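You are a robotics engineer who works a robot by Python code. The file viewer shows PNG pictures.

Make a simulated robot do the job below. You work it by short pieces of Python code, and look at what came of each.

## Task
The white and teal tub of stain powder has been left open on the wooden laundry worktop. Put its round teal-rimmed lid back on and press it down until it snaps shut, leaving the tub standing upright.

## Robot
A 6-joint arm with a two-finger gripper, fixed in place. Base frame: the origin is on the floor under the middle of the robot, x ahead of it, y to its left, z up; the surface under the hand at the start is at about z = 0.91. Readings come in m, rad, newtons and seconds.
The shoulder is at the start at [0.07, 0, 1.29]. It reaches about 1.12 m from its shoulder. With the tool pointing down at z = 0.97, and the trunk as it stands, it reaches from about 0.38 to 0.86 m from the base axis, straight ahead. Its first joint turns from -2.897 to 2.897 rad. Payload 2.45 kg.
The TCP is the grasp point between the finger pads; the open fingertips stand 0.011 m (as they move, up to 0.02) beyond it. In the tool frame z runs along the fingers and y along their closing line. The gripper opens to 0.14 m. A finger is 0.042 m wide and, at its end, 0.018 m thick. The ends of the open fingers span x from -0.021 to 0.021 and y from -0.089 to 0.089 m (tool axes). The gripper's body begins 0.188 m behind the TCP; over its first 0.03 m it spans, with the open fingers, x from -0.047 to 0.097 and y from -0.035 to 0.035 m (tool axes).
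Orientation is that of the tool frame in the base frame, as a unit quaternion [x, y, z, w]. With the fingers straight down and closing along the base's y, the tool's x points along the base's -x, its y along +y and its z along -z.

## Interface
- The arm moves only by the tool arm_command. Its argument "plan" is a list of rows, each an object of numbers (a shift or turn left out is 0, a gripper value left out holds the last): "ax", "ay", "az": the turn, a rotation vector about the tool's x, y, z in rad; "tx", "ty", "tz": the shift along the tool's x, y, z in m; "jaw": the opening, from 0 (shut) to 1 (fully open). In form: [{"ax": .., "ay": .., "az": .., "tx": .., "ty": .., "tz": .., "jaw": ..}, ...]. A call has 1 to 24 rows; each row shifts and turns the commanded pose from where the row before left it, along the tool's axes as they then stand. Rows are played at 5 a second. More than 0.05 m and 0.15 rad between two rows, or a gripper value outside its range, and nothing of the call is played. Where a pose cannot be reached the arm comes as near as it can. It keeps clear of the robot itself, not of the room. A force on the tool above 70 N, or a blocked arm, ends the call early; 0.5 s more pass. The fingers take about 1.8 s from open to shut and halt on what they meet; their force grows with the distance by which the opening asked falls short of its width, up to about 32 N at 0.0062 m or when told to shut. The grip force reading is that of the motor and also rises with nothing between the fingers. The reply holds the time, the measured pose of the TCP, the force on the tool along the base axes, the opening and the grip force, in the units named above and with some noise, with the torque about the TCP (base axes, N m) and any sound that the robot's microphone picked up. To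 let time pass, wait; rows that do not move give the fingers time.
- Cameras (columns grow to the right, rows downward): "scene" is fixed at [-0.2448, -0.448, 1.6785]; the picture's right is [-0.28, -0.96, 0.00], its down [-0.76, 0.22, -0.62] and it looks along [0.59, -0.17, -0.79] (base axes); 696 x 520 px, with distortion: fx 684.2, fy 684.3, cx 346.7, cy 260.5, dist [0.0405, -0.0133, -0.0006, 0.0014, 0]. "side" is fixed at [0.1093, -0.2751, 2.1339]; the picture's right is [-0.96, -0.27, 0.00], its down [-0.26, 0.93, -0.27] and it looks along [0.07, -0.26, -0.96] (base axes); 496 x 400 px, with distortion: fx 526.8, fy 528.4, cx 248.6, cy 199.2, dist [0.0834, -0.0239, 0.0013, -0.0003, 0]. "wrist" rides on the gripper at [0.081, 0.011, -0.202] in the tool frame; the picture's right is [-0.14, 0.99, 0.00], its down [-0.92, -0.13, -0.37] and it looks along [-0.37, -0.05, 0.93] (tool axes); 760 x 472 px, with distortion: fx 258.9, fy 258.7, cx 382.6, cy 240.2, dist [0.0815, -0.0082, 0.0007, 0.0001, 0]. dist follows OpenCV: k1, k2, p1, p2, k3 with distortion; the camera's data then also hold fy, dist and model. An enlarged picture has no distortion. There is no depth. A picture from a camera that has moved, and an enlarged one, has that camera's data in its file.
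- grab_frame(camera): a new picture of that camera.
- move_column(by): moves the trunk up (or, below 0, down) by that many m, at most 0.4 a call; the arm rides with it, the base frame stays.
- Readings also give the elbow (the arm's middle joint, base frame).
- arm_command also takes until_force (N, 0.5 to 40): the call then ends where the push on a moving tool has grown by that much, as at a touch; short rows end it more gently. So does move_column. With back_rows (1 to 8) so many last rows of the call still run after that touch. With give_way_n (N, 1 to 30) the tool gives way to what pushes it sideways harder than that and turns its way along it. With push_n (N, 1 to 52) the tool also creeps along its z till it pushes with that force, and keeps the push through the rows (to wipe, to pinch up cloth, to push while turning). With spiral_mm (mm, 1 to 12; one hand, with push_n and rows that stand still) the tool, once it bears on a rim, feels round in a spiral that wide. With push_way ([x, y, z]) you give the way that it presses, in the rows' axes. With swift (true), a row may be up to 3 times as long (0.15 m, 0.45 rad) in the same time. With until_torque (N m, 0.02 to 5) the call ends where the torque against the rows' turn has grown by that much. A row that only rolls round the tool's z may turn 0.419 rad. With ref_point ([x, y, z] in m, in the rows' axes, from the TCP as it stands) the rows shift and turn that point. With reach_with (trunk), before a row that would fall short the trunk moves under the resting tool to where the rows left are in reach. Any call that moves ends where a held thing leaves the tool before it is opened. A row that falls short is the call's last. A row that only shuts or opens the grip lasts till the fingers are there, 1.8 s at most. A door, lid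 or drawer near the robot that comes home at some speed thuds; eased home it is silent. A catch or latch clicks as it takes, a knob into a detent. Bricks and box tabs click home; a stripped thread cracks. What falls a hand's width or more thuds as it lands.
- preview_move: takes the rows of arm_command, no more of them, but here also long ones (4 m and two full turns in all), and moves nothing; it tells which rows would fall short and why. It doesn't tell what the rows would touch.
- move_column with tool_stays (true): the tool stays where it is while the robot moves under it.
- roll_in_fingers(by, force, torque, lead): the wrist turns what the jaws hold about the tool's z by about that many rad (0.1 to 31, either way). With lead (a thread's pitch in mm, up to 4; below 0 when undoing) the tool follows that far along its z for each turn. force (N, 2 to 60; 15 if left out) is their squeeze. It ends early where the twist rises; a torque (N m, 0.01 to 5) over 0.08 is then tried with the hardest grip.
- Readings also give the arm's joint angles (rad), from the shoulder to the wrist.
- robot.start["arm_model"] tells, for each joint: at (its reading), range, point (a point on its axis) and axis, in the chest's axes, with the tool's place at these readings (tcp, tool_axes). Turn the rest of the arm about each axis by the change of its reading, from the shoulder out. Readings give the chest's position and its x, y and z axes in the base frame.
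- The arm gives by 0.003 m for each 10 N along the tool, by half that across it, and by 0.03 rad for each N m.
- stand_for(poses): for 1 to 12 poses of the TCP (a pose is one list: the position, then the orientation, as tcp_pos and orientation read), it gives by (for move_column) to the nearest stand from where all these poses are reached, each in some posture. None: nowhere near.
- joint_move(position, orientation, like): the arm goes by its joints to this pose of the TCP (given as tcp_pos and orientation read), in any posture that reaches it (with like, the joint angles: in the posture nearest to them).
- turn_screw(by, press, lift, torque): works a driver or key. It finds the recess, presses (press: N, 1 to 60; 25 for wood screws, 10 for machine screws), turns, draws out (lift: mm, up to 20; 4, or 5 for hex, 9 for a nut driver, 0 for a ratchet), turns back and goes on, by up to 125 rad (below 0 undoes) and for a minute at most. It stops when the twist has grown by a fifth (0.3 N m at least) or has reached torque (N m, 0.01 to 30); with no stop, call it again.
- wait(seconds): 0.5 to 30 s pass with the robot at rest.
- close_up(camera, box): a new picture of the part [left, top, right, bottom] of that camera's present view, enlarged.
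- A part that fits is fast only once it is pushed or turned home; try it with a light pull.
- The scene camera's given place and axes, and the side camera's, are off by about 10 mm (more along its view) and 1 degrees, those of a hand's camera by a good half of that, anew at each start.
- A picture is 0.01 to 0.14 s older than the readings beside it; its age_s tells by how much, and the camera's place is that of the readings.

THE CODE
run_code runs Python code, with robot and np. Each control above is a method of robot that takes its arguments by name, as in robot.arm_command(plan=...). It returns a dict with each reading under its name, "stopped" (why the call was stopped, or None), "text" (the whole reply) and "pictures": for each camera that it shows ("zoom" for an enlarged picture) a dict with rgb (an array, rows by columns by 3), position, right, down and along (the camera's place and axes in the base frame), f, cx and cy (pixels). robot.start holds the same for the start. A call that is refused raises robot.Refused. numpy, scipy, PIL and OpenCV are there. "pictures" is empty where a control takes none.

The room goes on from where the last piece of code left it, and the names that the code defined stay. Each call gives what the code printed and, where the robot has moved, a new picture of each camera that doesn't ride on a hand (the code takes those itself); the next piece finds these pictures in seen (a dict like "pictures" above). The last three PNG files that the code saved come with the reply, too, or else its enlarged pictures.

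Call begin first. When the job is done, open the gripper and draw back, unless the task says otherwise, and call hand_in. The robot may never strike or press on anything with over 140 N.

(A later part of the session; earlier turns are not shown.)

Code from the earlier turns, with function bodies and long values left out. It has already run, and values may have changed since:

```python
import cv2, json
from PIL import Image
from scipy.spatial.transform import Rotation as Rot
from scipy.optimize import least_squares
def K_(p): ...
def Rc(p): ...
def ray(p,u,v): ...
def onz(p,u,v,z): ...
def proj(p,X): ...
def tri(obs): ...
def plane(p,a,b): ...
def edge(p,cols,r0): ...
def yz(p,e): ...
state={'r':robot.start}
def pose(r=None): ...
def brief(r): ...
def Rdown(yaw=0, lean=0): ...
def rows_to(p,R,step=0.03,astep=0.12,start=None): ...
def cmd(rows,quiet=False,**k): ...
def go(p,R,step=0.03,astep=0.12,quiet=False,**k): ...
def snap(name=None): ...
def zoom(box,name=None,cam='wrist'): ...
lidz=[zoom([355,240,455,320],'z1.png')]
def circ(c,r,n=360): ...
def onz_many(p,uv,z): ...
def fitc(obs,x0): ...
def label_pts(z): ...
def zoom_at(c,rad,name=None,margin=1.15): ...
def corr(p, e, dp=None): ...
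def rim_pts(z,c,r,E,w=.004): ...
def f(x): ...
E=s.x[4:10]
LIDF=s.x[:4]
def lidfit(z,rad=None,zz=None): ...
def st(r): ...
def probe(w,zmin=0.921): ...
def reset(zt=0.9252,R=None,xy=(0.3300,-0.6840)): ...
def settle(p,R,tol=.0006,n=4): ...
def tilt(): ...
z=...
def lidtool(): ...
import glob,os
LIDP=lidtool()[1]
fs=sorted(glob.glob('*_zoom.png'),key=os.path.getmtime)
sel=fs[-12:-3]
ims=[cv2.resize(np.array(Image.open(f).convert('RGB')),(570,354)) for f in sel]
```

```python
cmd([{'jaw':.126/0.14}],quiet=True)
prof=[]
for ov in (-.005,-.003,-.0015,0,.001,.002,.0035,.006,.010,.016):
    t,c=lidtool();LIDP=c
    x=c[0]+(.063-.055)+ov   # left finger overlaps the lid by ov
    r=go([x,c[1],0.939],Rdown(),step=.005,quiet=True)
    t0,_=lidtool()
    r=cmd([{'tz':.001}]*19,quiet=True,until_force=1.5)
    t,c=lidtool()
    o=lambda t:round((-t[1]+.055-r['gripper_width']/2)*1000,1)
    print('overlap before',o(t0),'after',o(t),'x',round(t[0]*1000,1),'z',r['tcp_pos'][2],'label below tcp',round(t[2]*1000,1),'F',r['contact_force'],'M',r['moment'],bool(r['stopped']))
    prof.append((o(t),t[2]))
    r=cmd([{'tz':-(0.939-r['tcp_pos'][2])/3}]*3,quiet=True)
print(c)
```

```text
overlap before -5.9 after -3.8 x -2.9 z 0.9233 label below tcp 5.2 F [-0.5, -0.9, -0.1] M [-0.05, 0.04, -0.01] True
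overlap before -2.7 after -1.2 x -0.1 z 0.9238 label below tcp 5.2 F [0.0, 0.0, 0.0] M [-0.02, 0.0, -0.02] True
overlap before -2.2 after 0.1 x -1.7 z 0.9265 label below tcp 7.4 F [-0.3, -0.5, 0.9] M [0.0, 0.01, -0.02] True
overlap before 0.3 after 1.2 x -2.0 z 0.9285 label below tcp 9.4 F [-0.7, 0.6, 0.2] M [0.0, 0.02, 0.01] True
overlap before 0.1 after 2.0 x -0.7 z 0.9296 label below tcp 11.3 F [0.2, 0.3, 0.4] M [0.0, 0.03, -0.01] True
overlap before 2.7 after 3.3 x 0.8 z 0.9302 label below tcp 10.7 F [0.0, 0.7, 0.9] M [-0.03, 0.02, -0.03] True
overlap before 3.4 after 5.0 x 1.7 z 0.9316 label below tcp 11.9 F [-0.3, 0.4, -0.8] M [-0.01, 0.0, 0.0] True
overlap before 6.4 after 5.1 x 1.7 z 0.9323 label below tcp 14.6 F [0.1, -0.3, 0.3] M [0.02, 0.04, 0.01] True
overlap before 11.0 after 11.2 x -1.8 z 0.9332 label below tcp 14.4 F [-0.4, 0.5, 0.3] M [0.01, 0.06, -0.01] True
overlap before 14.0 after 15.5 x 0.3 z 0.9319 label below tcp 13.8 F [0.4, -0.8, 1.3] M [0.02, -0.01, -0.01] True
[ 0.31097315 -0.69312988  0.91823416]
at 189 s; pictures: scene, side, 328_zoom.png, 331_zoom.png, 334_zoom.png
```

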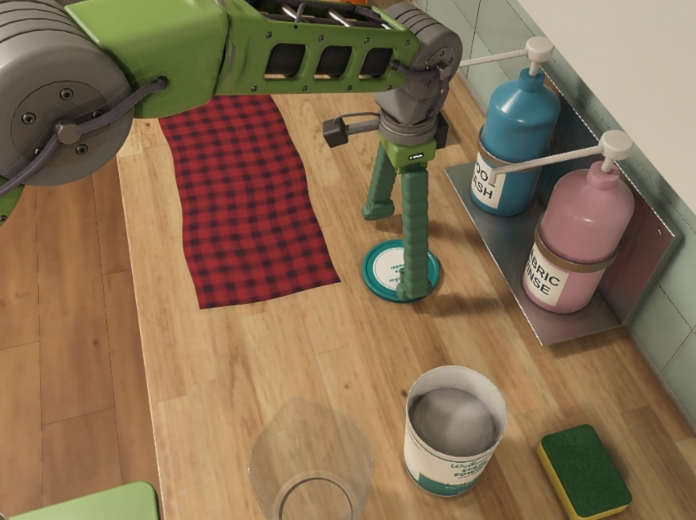

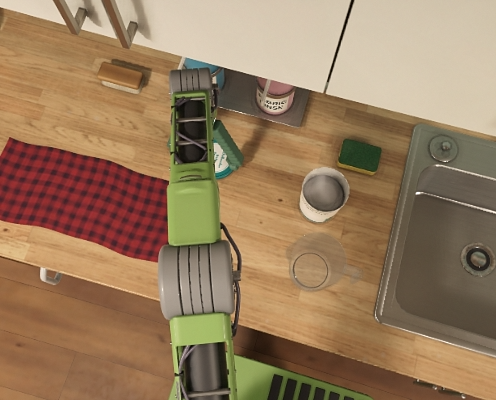

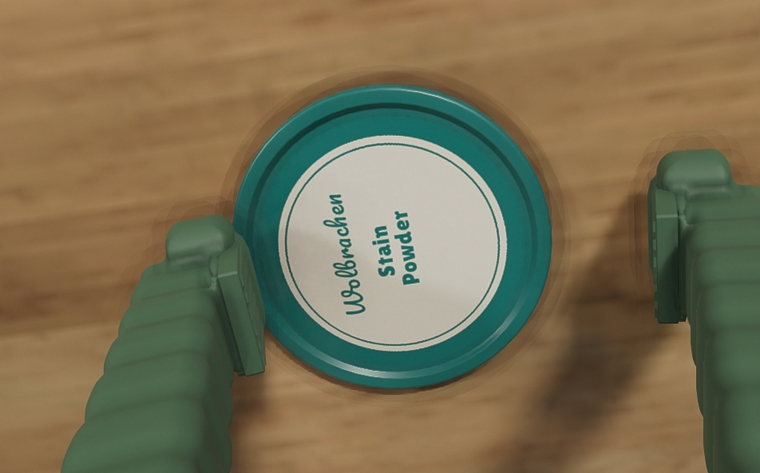

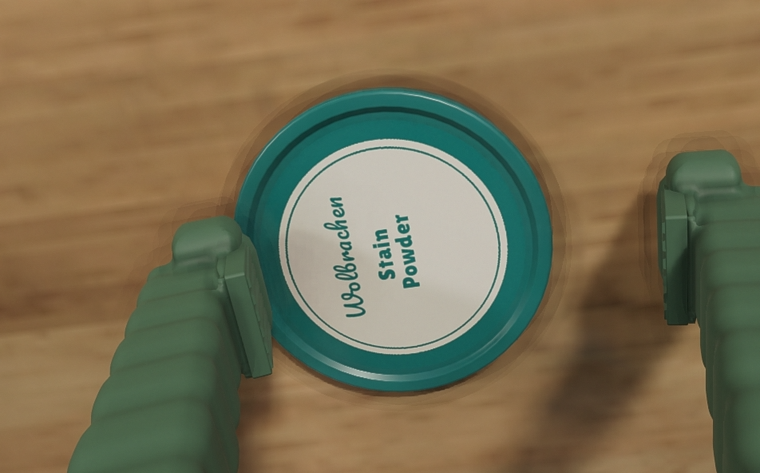

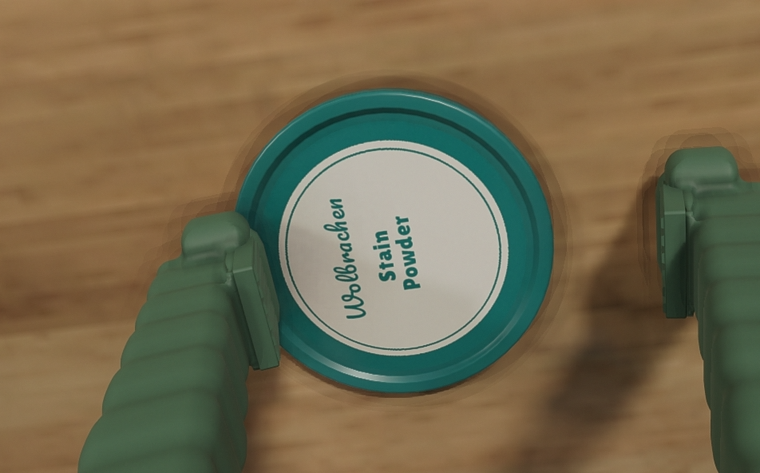

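```python
def Rside(az,lean):
    # az: heading of the fingers in the horizontal plane (deg), lean from vertical (deg); camera on top
    h=np.array([np.cos(np.radians(az)),np.sin(np.radians(az)),0]);l=np.radians(lean)
    z=np.cos(l)*np.array([0,0,-1.])+np.sin(l)*h;x=np.cos(l)*h+np.sin(l)*np.array([0,0,1.])
    return Rot.from_matrix(np.c_[x,np.cross(z,x),z])
r=go([0.32,-0.68,0.965],Rdown(),step=.01,quiet=True)
r=go([0.31,-0.59,1.0],Rdown())
def chain(wps,start=None):
    rows=[];s=start or pose()
    for p,R in wps:
        rows+=rows_to(p,R,step=.3,astep=.6,start=s);s=(np.array(p,float),R)
    return rows
wps=[([0.30,-0.58,1.0],Rside(210,0)),([0.30,-0.60,1.0],Rside(210,75)),([0.311,-0.693,0.97],Rside(210,75)),([0.311,-0.693,0.935],Rside(210,75)),([0.25,-0.64,1.08],Rside(210,75)),([0.036,-0.65,1.08],Rside(210,75)),([0.036,-0.65,1.045],Rside(210,75))]
print(robot.preview_move(plan=chain(wps))['text']);print(r['joint angles'])
```

```text
t 191.5 stop None pos [0.3087, -0.5901, 1.0004] q [0.709, 0.706, 0.0, 0.0] F [-1.0, -0.3, -1.5] M [0.08, -0.02, 0.0] w 0.1258 gf 0.0 elbow [0.1763, -0.2705, 1.4946]
every row is in reach
[1.187, 0.674, 0.0, 1.471, 0.0, 0.995, 0.387]
at 191 s; pictures: scene, side
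```

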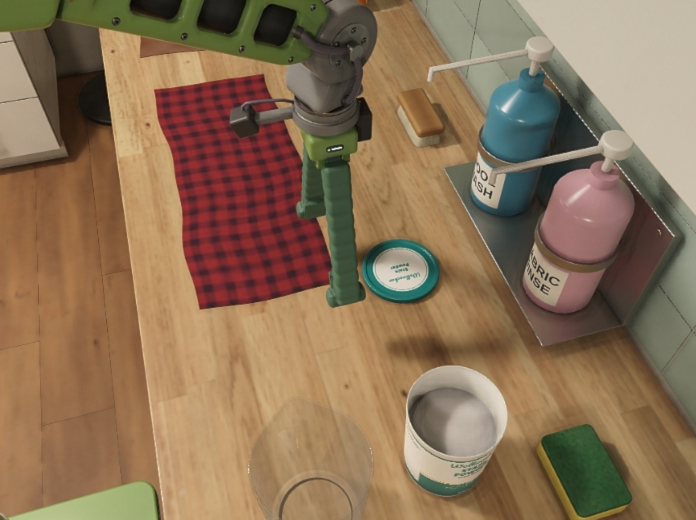

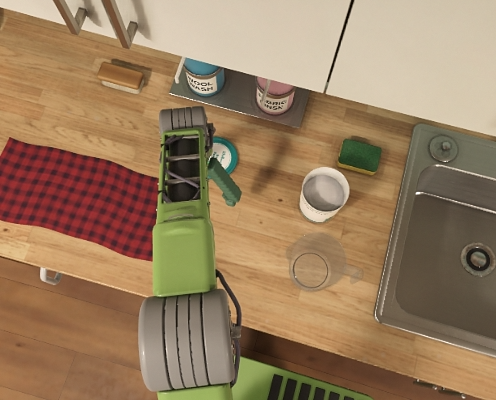

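```python
r=go([0.30,-0.58,1.0],Rside(210,0),astep=.12)
if not r['stopped']: r=go([0.30,-0.60,1.0],Rside(210,75),astep=.08)
print(r['joint angles'],r['chest position'])
snap('w.png');
```

```text
t 195.5 stop None pos [0.3008, -0.5788, 0.999] q [-0.263, 0.965, 0.0, 0.002] F [0.0, 0.0, 0.7] M [-0.01, 0.02, -0.01] w 0.1258 gf 0.1 elbow [0.1776, -0.2601, 1.5018]
t 199.3 stop None pos [0.2996, -0.6022, 1.001] q [-0.203, 0.766, -0.158, -0.589] F [-0.3, 0.3, 0.9] M [-0.03, 0.02, 0.03] w 0.1258 gf 0.0 elbow [0.3576, -0.2581, 1.3505]
[0.731, 1.1, 0.0, 1.335, -1.166, 1.573, -0.661] [0.0395, 0.0003, 1.1949]
at 199 s; pictures: scene, side, w.png
```

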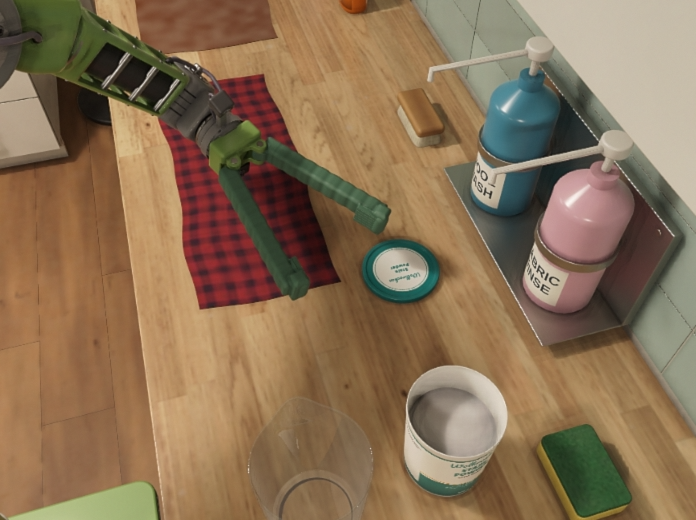

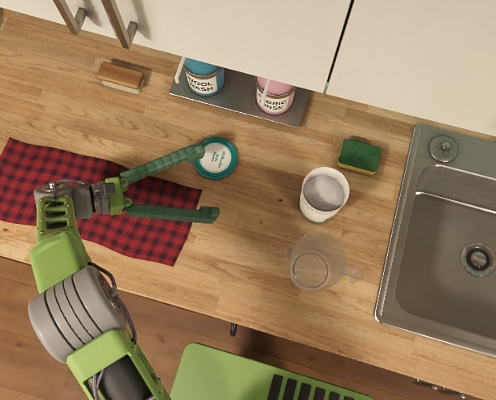

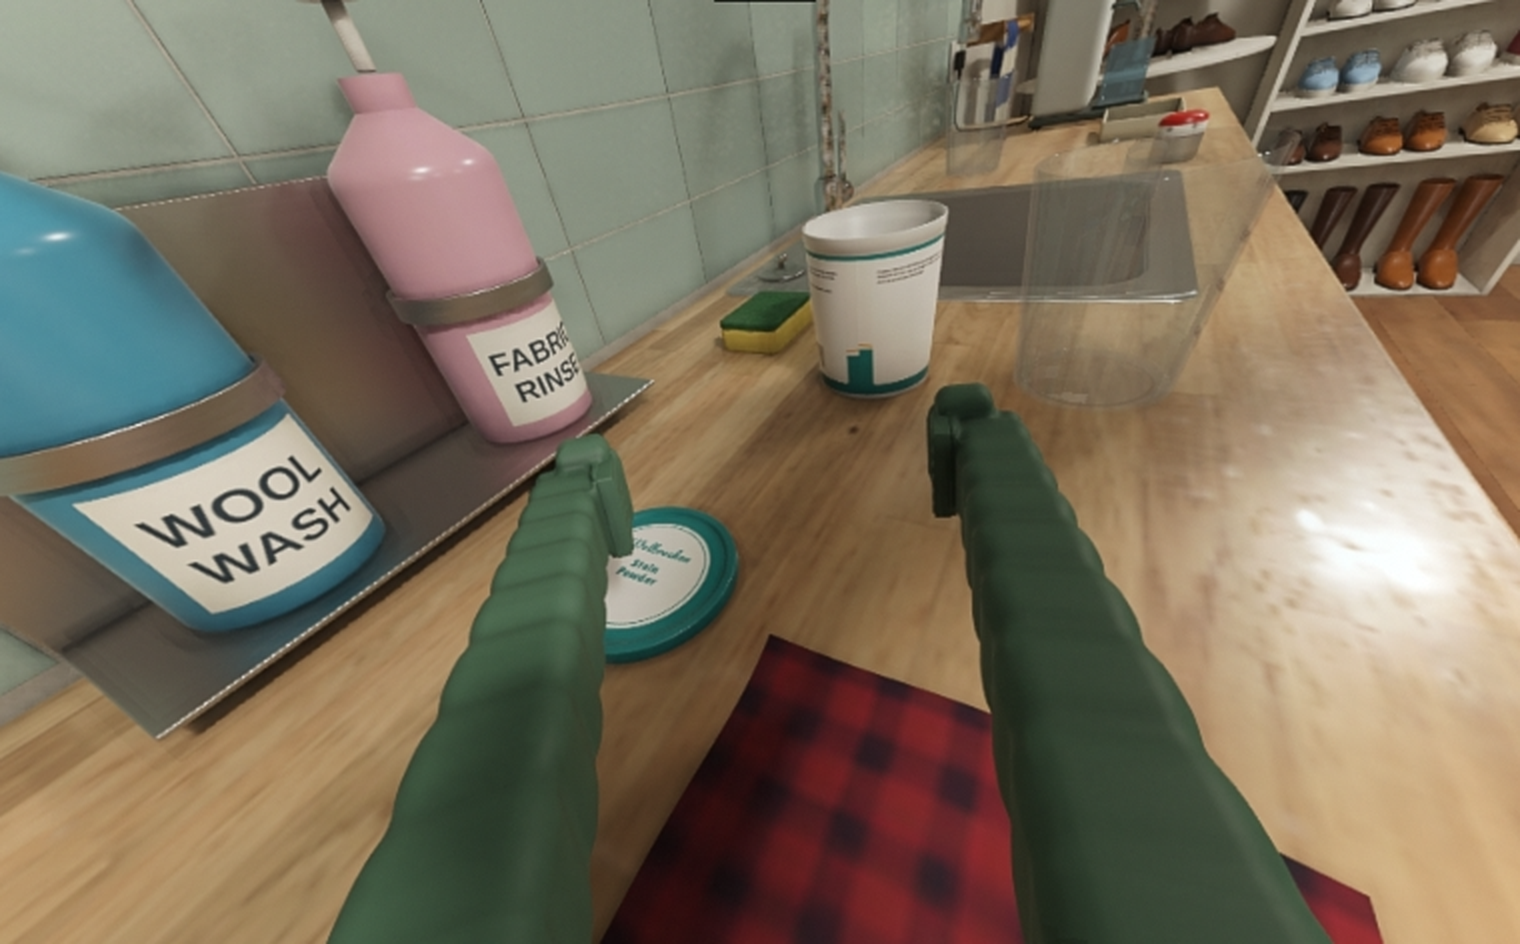

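```python
RS=Rside(210,75)
def shift(d,n=1,R=None):
    t=(R or pose()[1]).inv().apply(np.array(d,float))/n
    return [dict(tx=float(t[0]),ty=float(t[1]),tz=float(t[2]))]*n
def tilt2(R): return np.round((pose()[1]*R.inv()).as_rotvec(),4)
r=go([0.312,-0.6925,0.965],RS,step=.015)
z=zoom_at(LIDP,.075);print(lidfit(z),lidfit(z,zz=.9186))
r=go([0.312,-0.6925,0.947],RS,step=.005);print(tilt2(RS))
r=cmd(shift([0,0,-.024],24),until_force=2);print(tilt2(RS))
z=zoom_at(LIDP,.085,'z1.png');print(lidfit(z),lidfit(z,zz=.9186))
zoom([335,210,465,330],'z2.png',cam='scene');
```

```text
t 201.2 stop None pos [0.3111, -0.692, 0.9666] q [-0.204, 0.767, -0.156, -0.588] F [1.0, 0.2, -1.1] M [-0.04, -0.04, 0.05] w 0.1258 gf 0.0 elbow [0.3537, -0.3016, 1.2557]
(array([ 0.48219405, -0.63088454,  1.09032272]), np.float64(0.0)) (array([ 0.31410248, -0.69291896,  0.03904177]), np.float64(0.13428515373083047))
t 202.4 stop None pos [0.3123, -0.6913, 0.946] q [-0.208, 0.765, -0.159, -0.588] F [-0.4, 1.0, -0.8] M [0.0, -0.02, 0.05] w 0.1258 gf 0.1 elbow [0.3583, -0.3012, 1.2376]
[0.0005 0.0018 0.0063]
t 206.1 stop stopped in row 16: the force on the tool changed by as much as was asked; the commanded pose now lies on the row's line, as far along as the tool got pos [0.3134, -0.6932, 0.9312] q [-0.206, 0.766, -0.158, -0.588] F [-0.2, 0.0, 1.0] M [-0.02, -0.02, -0.02] w 0.1258 gf 0.1 elbow [0.3566, -0.3012, 1.2271]
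[0.     0.0004 0.0017]
(array([ 0.31046154, -0.69397491,  0.91743385]), np.float64(0.1348956287965849)) (array([ 0.31169678, -0.69317488,  0.03892468]), np.float64(0.13375899972861427))
at 206 s; pictures: scene, side, z1.png, z2.png
```

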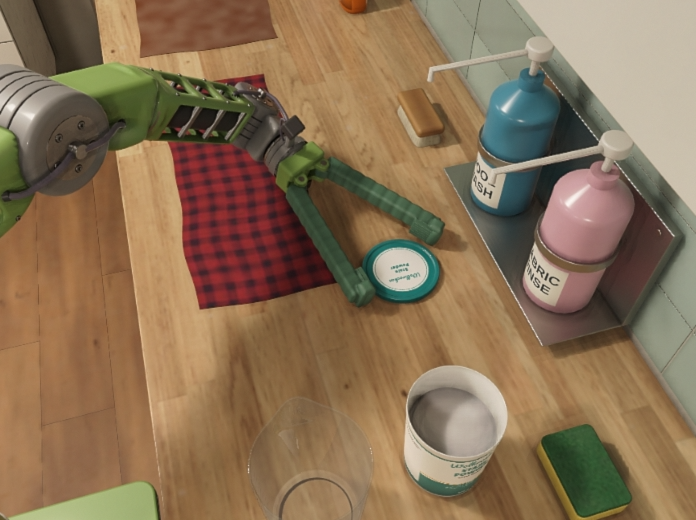

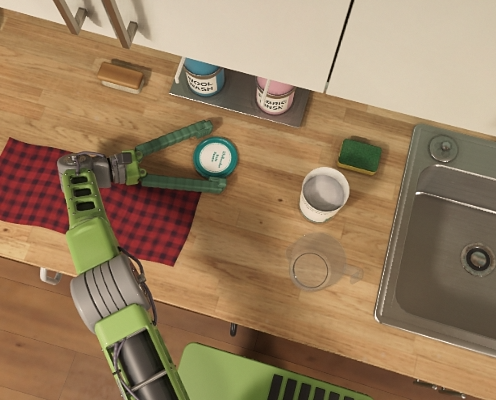

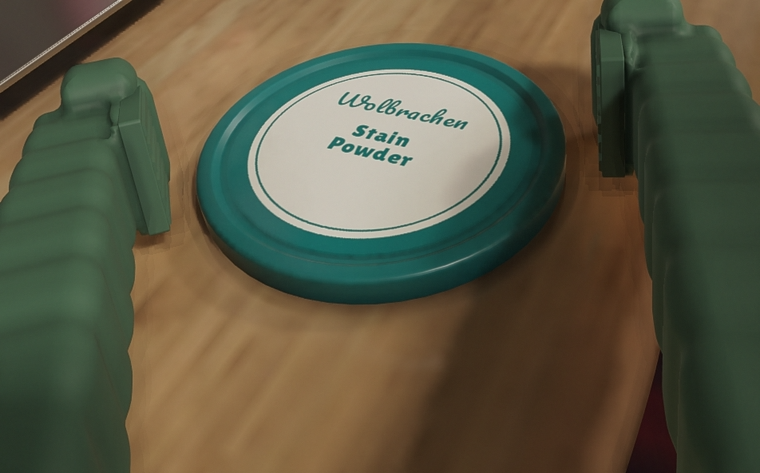

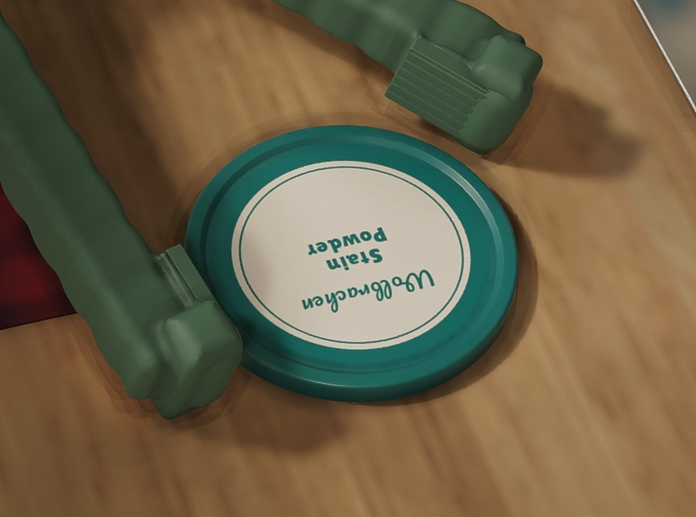

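```python
r=cmd([{'jaw':.105/0.14},{},{},{}]);print(tilt2(RS))
r=robot.wait(seconds=.7);state['r']=r;st(r)
z=zoom_at(LIDP,.085,'z1.png');print(lidfit(z),lidfit(z,zz=.9186))
zoom([335,210,465,330],'z2.png',cam='scene');
```

```text
t 207.8 stop None pos [0.3137, -0.6932, 0.9317] q [-0.207, 0.765, -0.159, -0.589] F [-0.3, -0.4, -0.5] M [0.02, -0.02, 0.02] w 0.1112 gf 23.8 elbow [0.3587, -0.3027, 1.2267]
[-0.0011  0.003   0.0045]
w 0.1112 gf 24.2 pos [0.3137, -0.6932, 0.9317] F [-0.2, 0.2, -0.02] M [-0.02, 0.01, -0.02] None
(array([ 0.35169204, -0.66876932,  0.88364739]), np.float64(3.1587961413226395e-09)) (array([ 0.29594456, -0.6369707 ,  0.04779945]), np.float64(5.6324320207856715e-09))
at 209 s; pictures: scene, side, z1.png, z2.png
```

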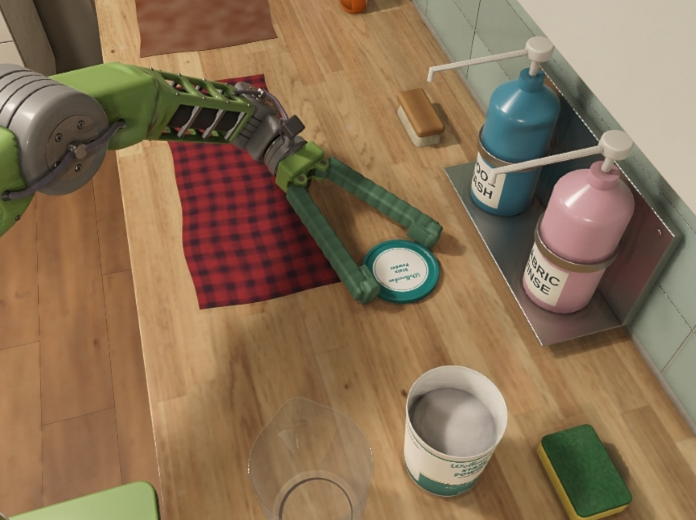

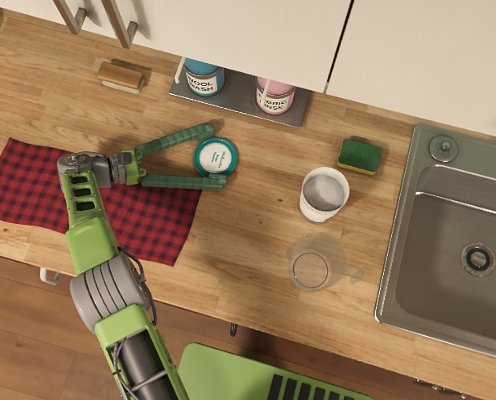

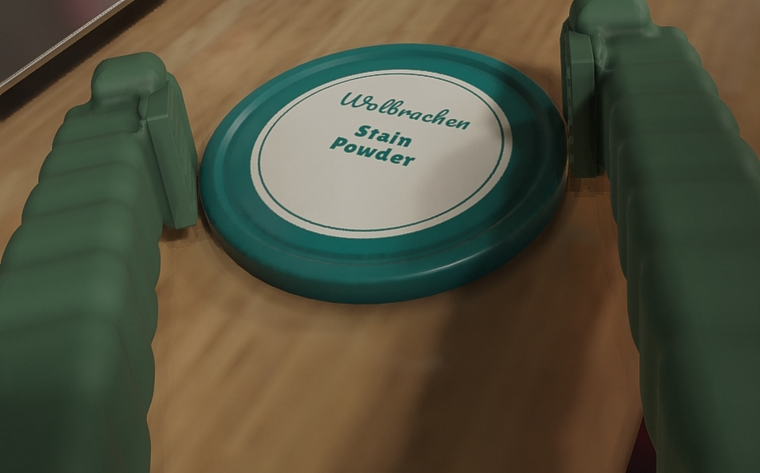

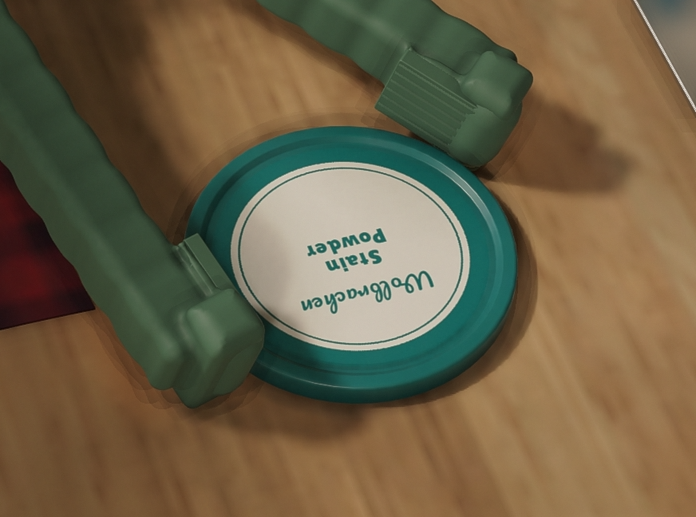

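```python
def label_pts(z):
    im=cv2.GaussianBlur(z['rgb'],(0,0),.8).astype(float);R_,G_,B_=im[...,0],im[...,1],im[...,2]
    q=R_/(G_+1);m=((q>.78)&(B_/(R_+1)>.70)&(R_>45)).astype(np.uint8)
    teal=((q<.6)&(B_/(G_+1)>.8))
    cs,_=cv2.findContours(m,cv2.RETR_EXTERNAL,cv2.CHAIN_APPROX_NONE)
    best=None
    for c in cs:
        if len(c)<300: continue
        f=np.zeros(m.shape,np.uint8);cv2.drawContours(f,[c],-1,1,-1)
        ring=cv2.dilate(f,np.ones((11,11),np.uint8))-cv2.dilate(f,np.ones((5,5),np.uint8))
        sc_=teal[ring>0].mean()*len(c)**.5
        if best is None or sc_>best[0]: best=(sc_,c)
    return best[1][::3,0].astype(float),None
def lid6(z,n0=(0,0),c0=None):
    q=corr(z,E);uv=label_pts(z)[0]
    n=cv2.undistortPoints(uv[:,None,:],K_(q),np.zeros(5))[:,0];rays=np.c_[n,np.ones(len(n))]@Rc(q);o=q['position']
    def f(x):
        nn=np.array([x[3],x[4],1.]);P=o+rays*(((x[:3]-o)@nn)/(rays@nn))[:,None]
        return (np.linalg.norm(P-x[:3],axis=1)-RLAB)*1000
    c0=z['tcp']+[0,0,-.013] if c0 is None else c0
    s=least_squares(f,np.r_[c0,n0],loss='soft_l1',f_scale=.15,x_scale=.001)
    return s.x,np.median(np.abs(s.fun))
RLAB=LIDF[3]
print('radius check',[lidfit(zz_,zz=LIDF[2])[0].round(5) for zz_ in lidz[-3:]])
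RLAB=np.mean([lidfit(zz_,zz=LIDF[2])[0][2] for zz_ in lidz[-3:]])
def held(name=None):
    p,R=pose();z=zoom_at(p+[0,0,-.013],.075,name);x,e=lid6(z)
    print('lid',x[:3].round(4),'rel',(x[:3]-p).round(4),'tool',R.inv().apply(x[:3]-p).round(4),'normal xy',x[3:].round(3),'res',round(e,3));return x
held()
r=cmd(shift([0,0,.006],3),quiet=True);st(r);held()
r=robot.wait(seconds=4);state['r']=r;st(r);held('z1.png')
zoom([335,210,465,330],'z2.png',cam='scene');
```

```text
radius check [array([ 0.3306 , -0.68353,  0.03904]), array([ 0.33051, -0.68356,  0.03907]), array([ 0.32988, -0.68349,  0.03915])]
lid [ 0.3099 -0.6936  0.9173] rel [-0.0038 -0.0004 -0.0144] tool [-0.013   0.0015  0.0071] normal xy [-0.002  0.   ] res 0.065
w 0.1112 gf 23.8 pos [0.3123, -0.6922, 0.9364] F [0.0, 0.2, -0.5] M [-0.01, -0.03, -0.04] None
lid [ 0.3096 -0.6923  0.9246] rel [-0.0027 -0.0001 -0.0118] tool [-0.0108  0.0012  0.0053] normal xy [-0.002  0.001] res 0.073
w 0.1112 gf 23.8 pos [0.3122, -0.6922, 0.9365] F [-0.16, -0.04, -0.26] M [0.0, 0.02, 0.0] None
lid [ 0.3096 -0.6924  0.9247] rel [-0.0026 -0.0002 -0.0118] tool [-0.0108  0.0011  0.0052] normal xy [-0.003  0.001] res 0.077
at 214 s; pictures: scene, side, z1.png, z2.png
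```

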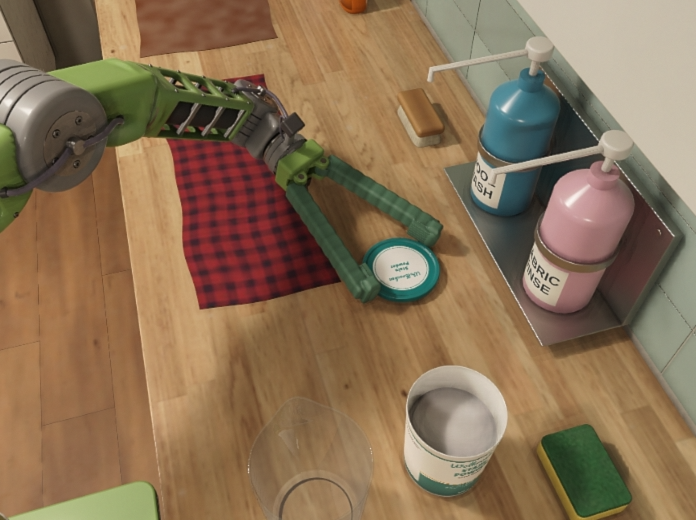

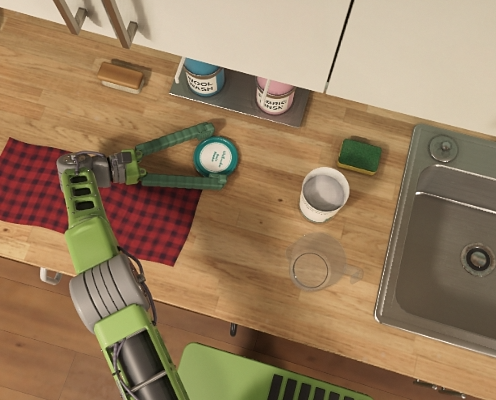

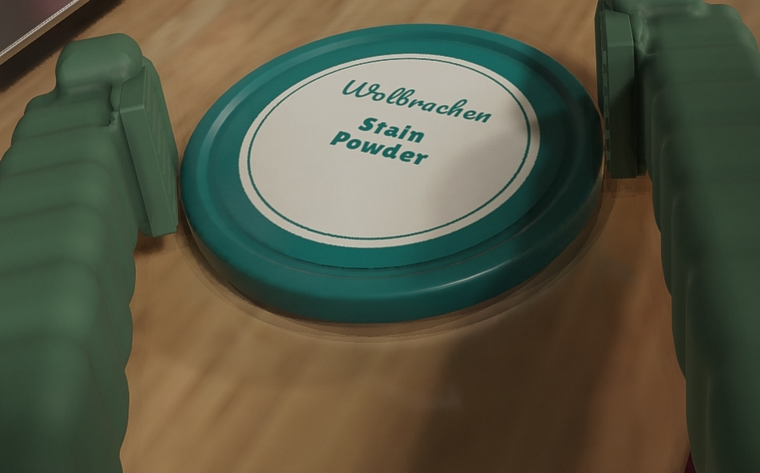

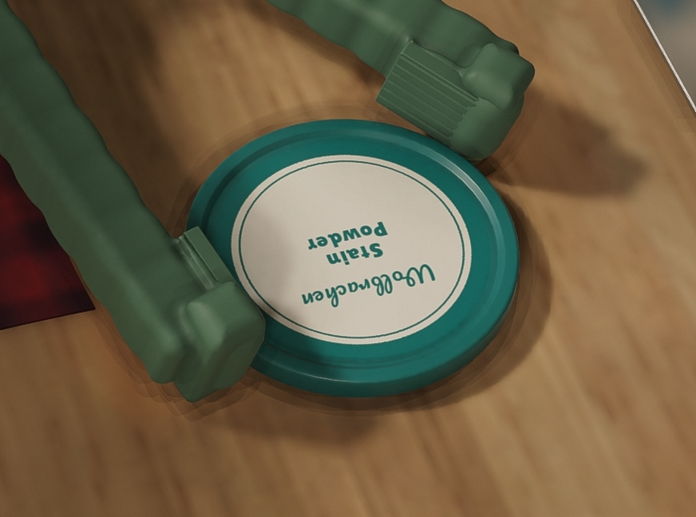

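```python
r=go([0.25,-0.645,0.96],RS,step=.008)
if not r['stopped']: r=go([0.17,-0.62,1.0],RS,step=.008)
held()
if not r['stopped']: r=go([0.165,-0.61,1.078],RS,step=.008)
r=robot.wait(seconds=.5);state['r']=r;st(r);print(r['joint angles'])
held();p_=snap('w.png')
```

```text
t 215.9 stop stopped in row 10: the held thing left the tool; the commanded pose is now the measured one pos [0.2638, -0.6544, 0.9545] q [-0.209, 0.765, -0.16, -0.588] F [0.2, 0.1, 0.0] M [-0.01, -0.03, 0.01] w 0.1048 gf 0.0 elbow [0.3423, -0.2973, 1.308]
lid [ 0.3123 -0.6761  0.9247] rel [ 0.0485 -0.0217 -0.0298] tool [-0.0367 -0.0433 -0.022 ] normal xy [ 0.4   -0.091] res 3.381
w 0.1048 gf 0.1 pos [0.264, -0.6546, 0.9542] F [-0.31, 0.32, -0.18] M [0.02, 0.04, -0.02] None
[0.824, 1.203, 0.0, 1.246, -1.241, 1.503, -0.677]
lid [ 0.291  -0.6928  0.908 ] rel [ 0.027  -0.0382 -0.0462] tool [-0.0456 -0.0467  0.0082] normal xy [0.08  0.047] res 1.906
at 216 s; pictures: scene, side, w.png
```

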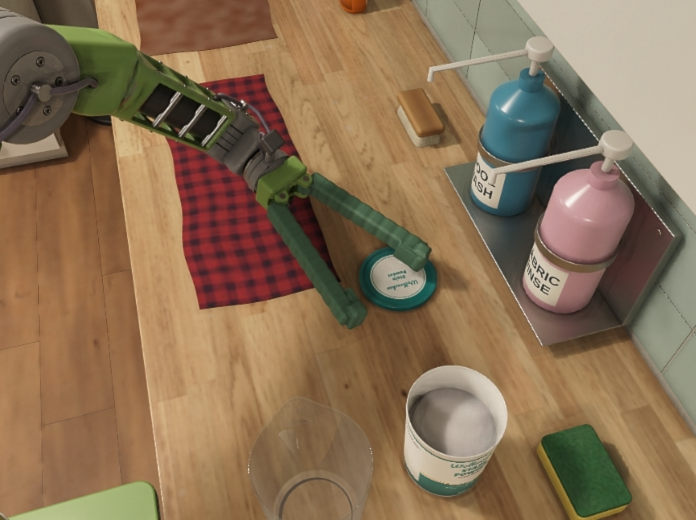

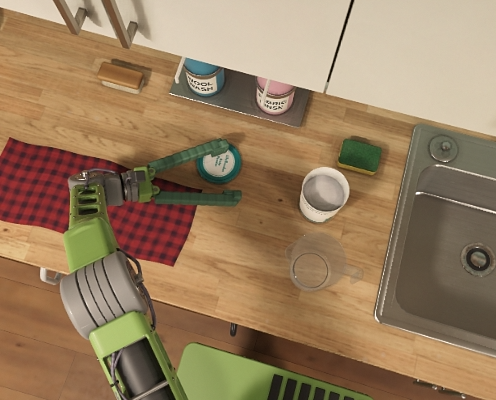

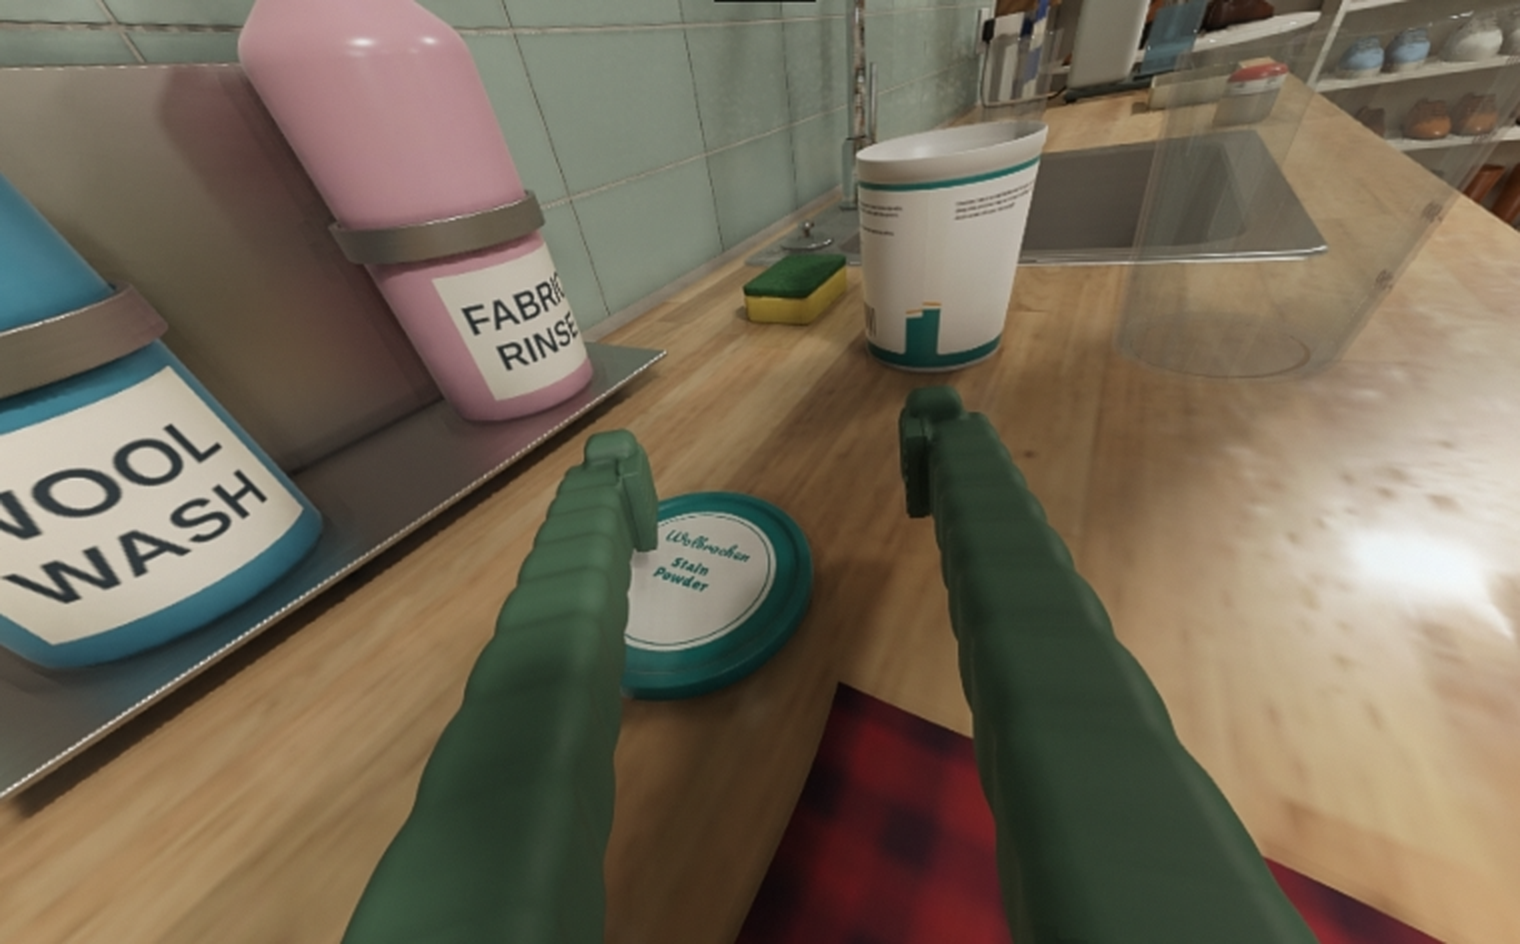

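```python
r=cmd([{'jaw':.124/0.14}],quiet=True)
r=go([0.298,-0.685,0.955],RS,step=.01)
x=held();LIDP=x[:3]
def straddle(R,along=0.0,zt=0.940):
    global LIDP
    h=R.apply([0,0,1]);h[2]=0;h/=np.linalg.norm(h)
    p=np.r_[LIDP[:2],zt]+along*h
    go(p,R,step=.005,quiet=True)
    r=cmd(shift([0,0,-.016],16),quiet=True,until_force=2);print('touch',bool(r['stopped']),r['tcp_pos'],tilt2(R))
    return held()
straddle(RS,-0.002)
r=cmd([{'jaw':.1115/0.14},{},{},{}],quiet=True);st(r)
r=robot.wait(seconds=.7);state['r']=r;st(r)
held('z1.png');
```

```text
t 219.0 stop None pos [0.297, -0.6837, 0.9565] q [-0.206, 0.767, -0.155, -0.587] F [1.7, 0.7, 0.0] M [-0.01, -0.01, 0.0] w 0.1242 gf 0.1 elbow [0.3514, -0.3037, 1.2649]
lid [ 0.2999 -0.6861  0.9188] rel [ 0.0029 -0.0024 -0.0377] tool [-0.0367 -0.0036  0.0086] normal xy [0.001 0.001] res 0.076
touch True [0.3034, -0.6874, 0.9309] [-0.0034  0.0024  0.0014]
lid [ 0.2996 -0.6858  0.9184] rel [-0.0038  0.0016 -0.0125] tool [-0.0114  0.0034  0.0056] normal xy [-0.     0.002] res 0.073
w 0.112 gf 0.0 pos [0.3036, -0.6874, 0.9313] F [0.6, -0.32, 0.92] M [0.0, 0.02, -0.01] None
w 0.112 gf 0.2 pos [0.3036, -0.6874, 0.9313] F [0.61, -0.58, 1.36] M [0.03, 0.0, -0.01] None
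lid [ 0.3009 -0.6882  0.9184] rel [-0.0027 -0.0008 -0.0129] tool [-0.0118  0.0006  0.0059] normal xy [-0.     0.001] res 0.061
at 225 s; pictures: scene, side, z1.png
```

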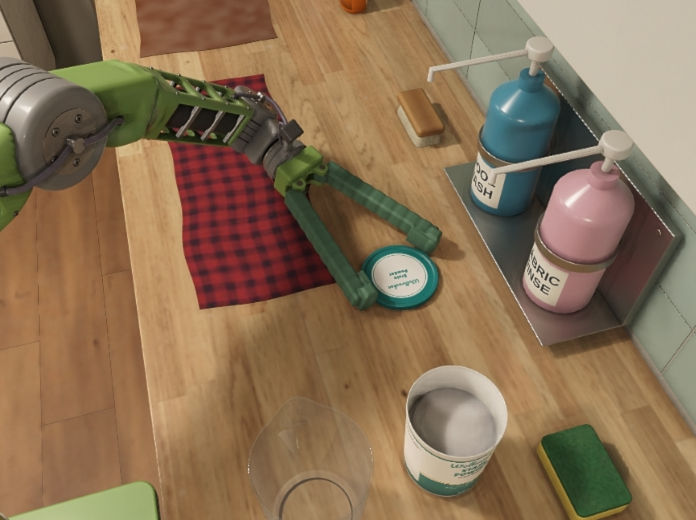

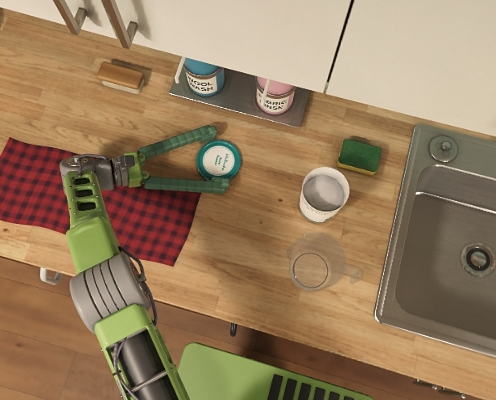

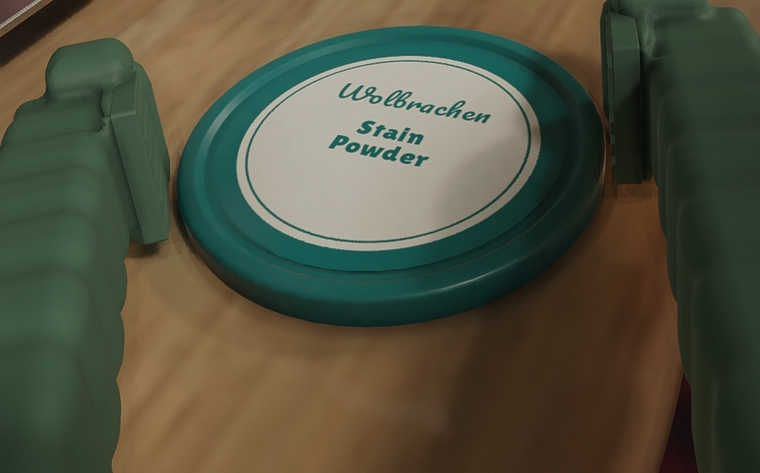

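```python
def held(name=None,pr=True):
    p,R=pose();z=zoom_at(p+[0,0,-.013],.075,name);x,e=lid6(z)
    Rcam=Rc(z);cam=Rcam@(x[:3]-z['position']);n=np.array([x[3],x[4],1]);n/=np.linalg.norm(n)
    if pr: print('lid',x[:3].round(4),'tool',(R.inv().apply(x[:3]-p)*1000).round(1),'cam',(cam*1000).round(1),'n',x[3:].round(3),'n tool',R.inv().apply(n).round(3),'res',round(e,2))
    return x
r=cmd([{'jaw':.1102/0.14},{},{},{}],quiet=True);st(r)
r=robot.wait(seconds=.7);state['r']=r;st(r);held()
if r['gripper_force']>1.5:
    r=cmd(shift([0,0,.005],4),quiet=True);st(r);held()
    for d in ([-.02,.012,0],[.02,-.012,0],[-.02,.012,0],[-.02,.012,0]):
        r=cmd(shift(d,8),quiet=True);st(r);held('z1.png')
        if r['stopped']: break
```

```text
w 0.1108 gf 1.8 pos [0.3034, -0.6874, 0.9314] F [0.18, 0.04, 1.22] M [0.02, -0.02, 0.02] None
w 0.1108 gf 2.2 pos [0.3034, -0.6874, 0.9313] F [0.24, -0.25, 1.33] M [0.01, 0.03, 0.03] None
lid [ 0.3002 -0.6889  0.9184] tool [-11.6   0.3   6.7] cam [  1.5   9.5 228. ] n [-0.     0.001] n tool [ 0.966  0.    -0.257] res 0.07
w 0.1108 gf 1.9 pos [0.303, -0.6881, 0.9371] F [0.0, -0.6, -0.8] M [-0.04, -0.01, 0.0] None
lid [ 0.2991 -0.6895  0.9233] tool [-12.3   0.8   7.5] cam [  1.5   9.5 228.2] n [-0.001  0.002] n tool [ 0.967  0.001 -0.257] res 0.06
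w 0.1108 gf 1.7 pos [0.2818, -0.6749, 0.9375] F [0.0, -0.6, 0.3] M [0.02, -0.01, 0.01] None
lid [ 0.2805 -0.6762  0.9234] tool [-13.2  -0.4   5.4] cam [  1.5   9.5 228.2] n [-0.001  0.003] n tool [ 0.966  0.001 -0.257] res 0.07
w 0.1108 gf 2.3 pos [0.3035, -0.6862, 0.9366] F [-0.9, -0.4, -0.5] M [-0.05, 0.04, -0.02] None
lid [ 0.301  -0.6889  0.9239] tool [-11.4  -1.1   6.7] cam [  1.5   9.5 228.1] n [-0.001  0.002] n tool [ 0.967  0.002 -0.257] res 0.08
w 0.1108 gf 1.9 pos [0.2827, -0.6757, 0.937] F [0.0, 0.0, -0.5] M [0.01, 0.01, -0.03] None
lid [ 0.2808 -0.6775  0.9237] tool [-12.2  -0.6   5.8] cam [  1.5   9.5 228.2] n [-0.002  0.002] n tool [ 0.967  0.001 -0.254] res 0.07
w 0.1108 gf 1.4 pos [0.263, -0.6642, 0.9365] F [0.3, -0.5, 0.2] M [0.02, -0.02, -0.02] None
lid [ 0.2593 -0.6659  0.9232] tool [-11.8   0.4   7.3] cam [  1.5   9.5 228.1] n [-0.     0.001] n tool [ 0.967  0.    -0.255] res 0.06
at 236 s; pictures: scene, side, z1.png
```

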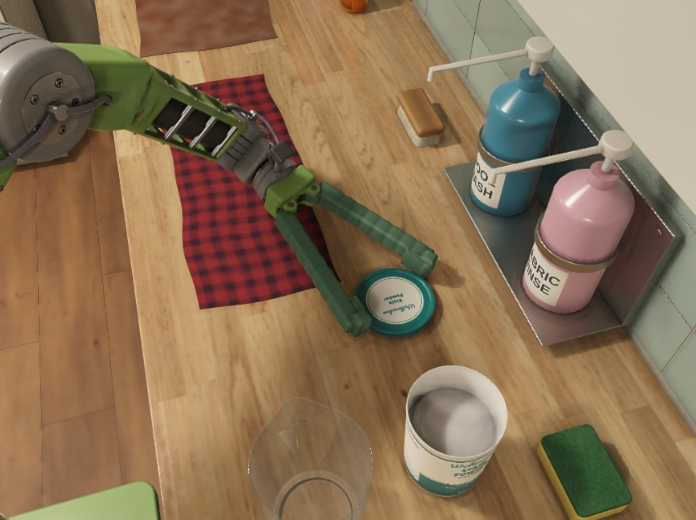

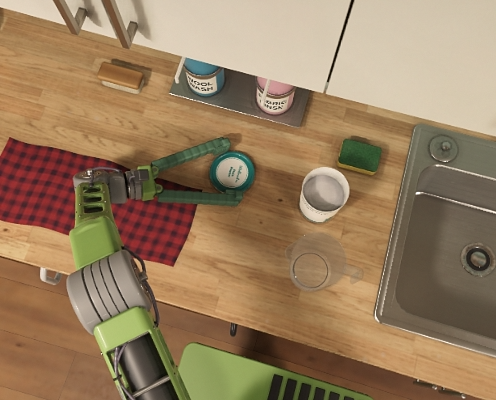

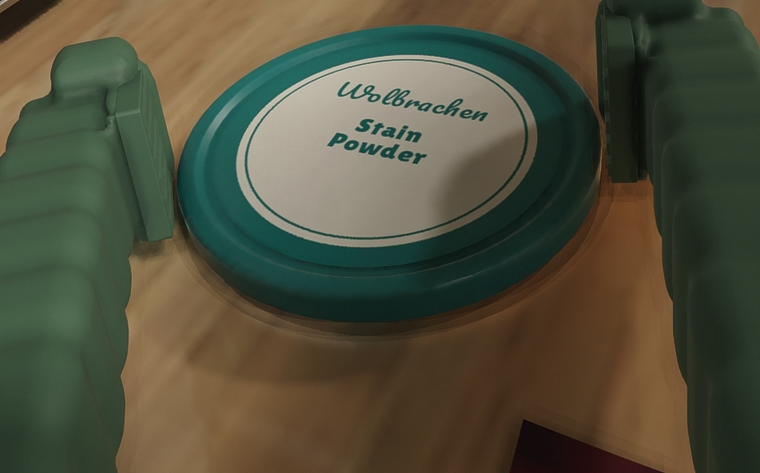

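```python
def carry(p,step=.003,seg=.045):
    p=np.array(p,float);p0=pose()[0];n=int(np.ceil(np.linalg.norm(p-p0)/seg))
    for i in range(n):
        d=(p-p0)/n;r=cmd(shift(d,int(np.ceil(np.linalg.norm(d)/step))),quiet=True);st(r);x=held()
        if r['stopped'] or r['gripper_force']<.7: return False
    return True
ok=carry([0.175,-0.62,0.940])
if ok: ok=carry([0.175,-0.62,1.075])
p_=snap('w.png')
```

```text
w 0.1108 gf 2.0 pos [0.2337, -0.6497, 0.9372] F [-0.2, 0.2, 0.5] M [-0.01, -0.01, 0.0] None
lid [ 0.2298 -0.6521  0.9248] tool [-10.8  -0.2   7.6] cam [  1.5   9.5 228. ] n [0.    0.002] n tool [ 0.966  0.001 -0.257] res 0.07
w 0.1108 gf 2.0 pos [0.2025, -0.6353, 0.9393] F [0.1, -1.4, -0.1] M [-0.01, -0.03, 0.01] None
lid [ 0.2012 -0.6368  0.9262] tool [-12.2  -0.6   5.1] cam [  1.5   9.5 227.7] n [-0.002 -0.001] n tool [ 0.968 -0.001 -0.251] res 0.07
w 0.1108 gf 1.8 pos [0.174, -0.6208, 0.9391] F [1.2, 0.2, -0.3] M [0.01, 0.0, -0.02] None
lid [ 0.1723 -0.6216  0.9255] tool [-12.7   0.2   5.2] cam [  1.7   9.4 226.4] n [-0.008 -0.002] n tool [ 0.969  0.001 -0.246] res 0.12
w 0.1108 gf 1.2 pos [0.1722, -0.6204, 0.9713] F [0.4, 1.1, -0.4] M [-0.01, 0.0, 0.02] None
lid [ 0.1705 -0.6226  0.9589] tool [-11.3  -1.1   5.7] cam [  1.6   9.4 227.3] n [-0.003 -0.003] n tool [ 0.968 -0.003 -0.251] res 0.09
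w 0.1108 gf 2.2 pos [0.1727, -0.6208, 1.0047] F [-0.2, -0.4, -0.8] M [-0.01, 0.0, 0.02] None
lid [ 0.1704 -0.6224  0.9898] tool [-13.7  -0.2   6.5] cam [  1.5   9.5 228. ] n [-0.001 -0.002] n tool [ 0.967 -0.002 -0.255] res 0.07
w 0.1108 gf 1.4 pos [0.1728, -0.6193, 1.0398] F [-0.6, -0.6, -0.1] M [-0.02, -0.01, 0.0] None
lid [ 0.1708 -0.6213  1.0269] tool [-11.7  -0.7   5.9] cam [  1.4   9.5 228.2] n [-0.    -0.004] n tool [ 0.967 -0.004 -0.255] res 0.07
w 0.1108 gf 1.9 pos [0.1745, -0.6203, 1.0727] F [-0.1, -0.1, -0.4] M [-0.01, 0.02, 0.01] None
lid [ 0.1712 -0.6221  1.0605] tool [-10.8   0.    6.7] cam [  1.5   9.5 228.4] n [-0.001 -0.001] n tool [ 0.967 -0.001 -0.255] res 0.07
at 255 s; pictures: scene, side, w.png
```

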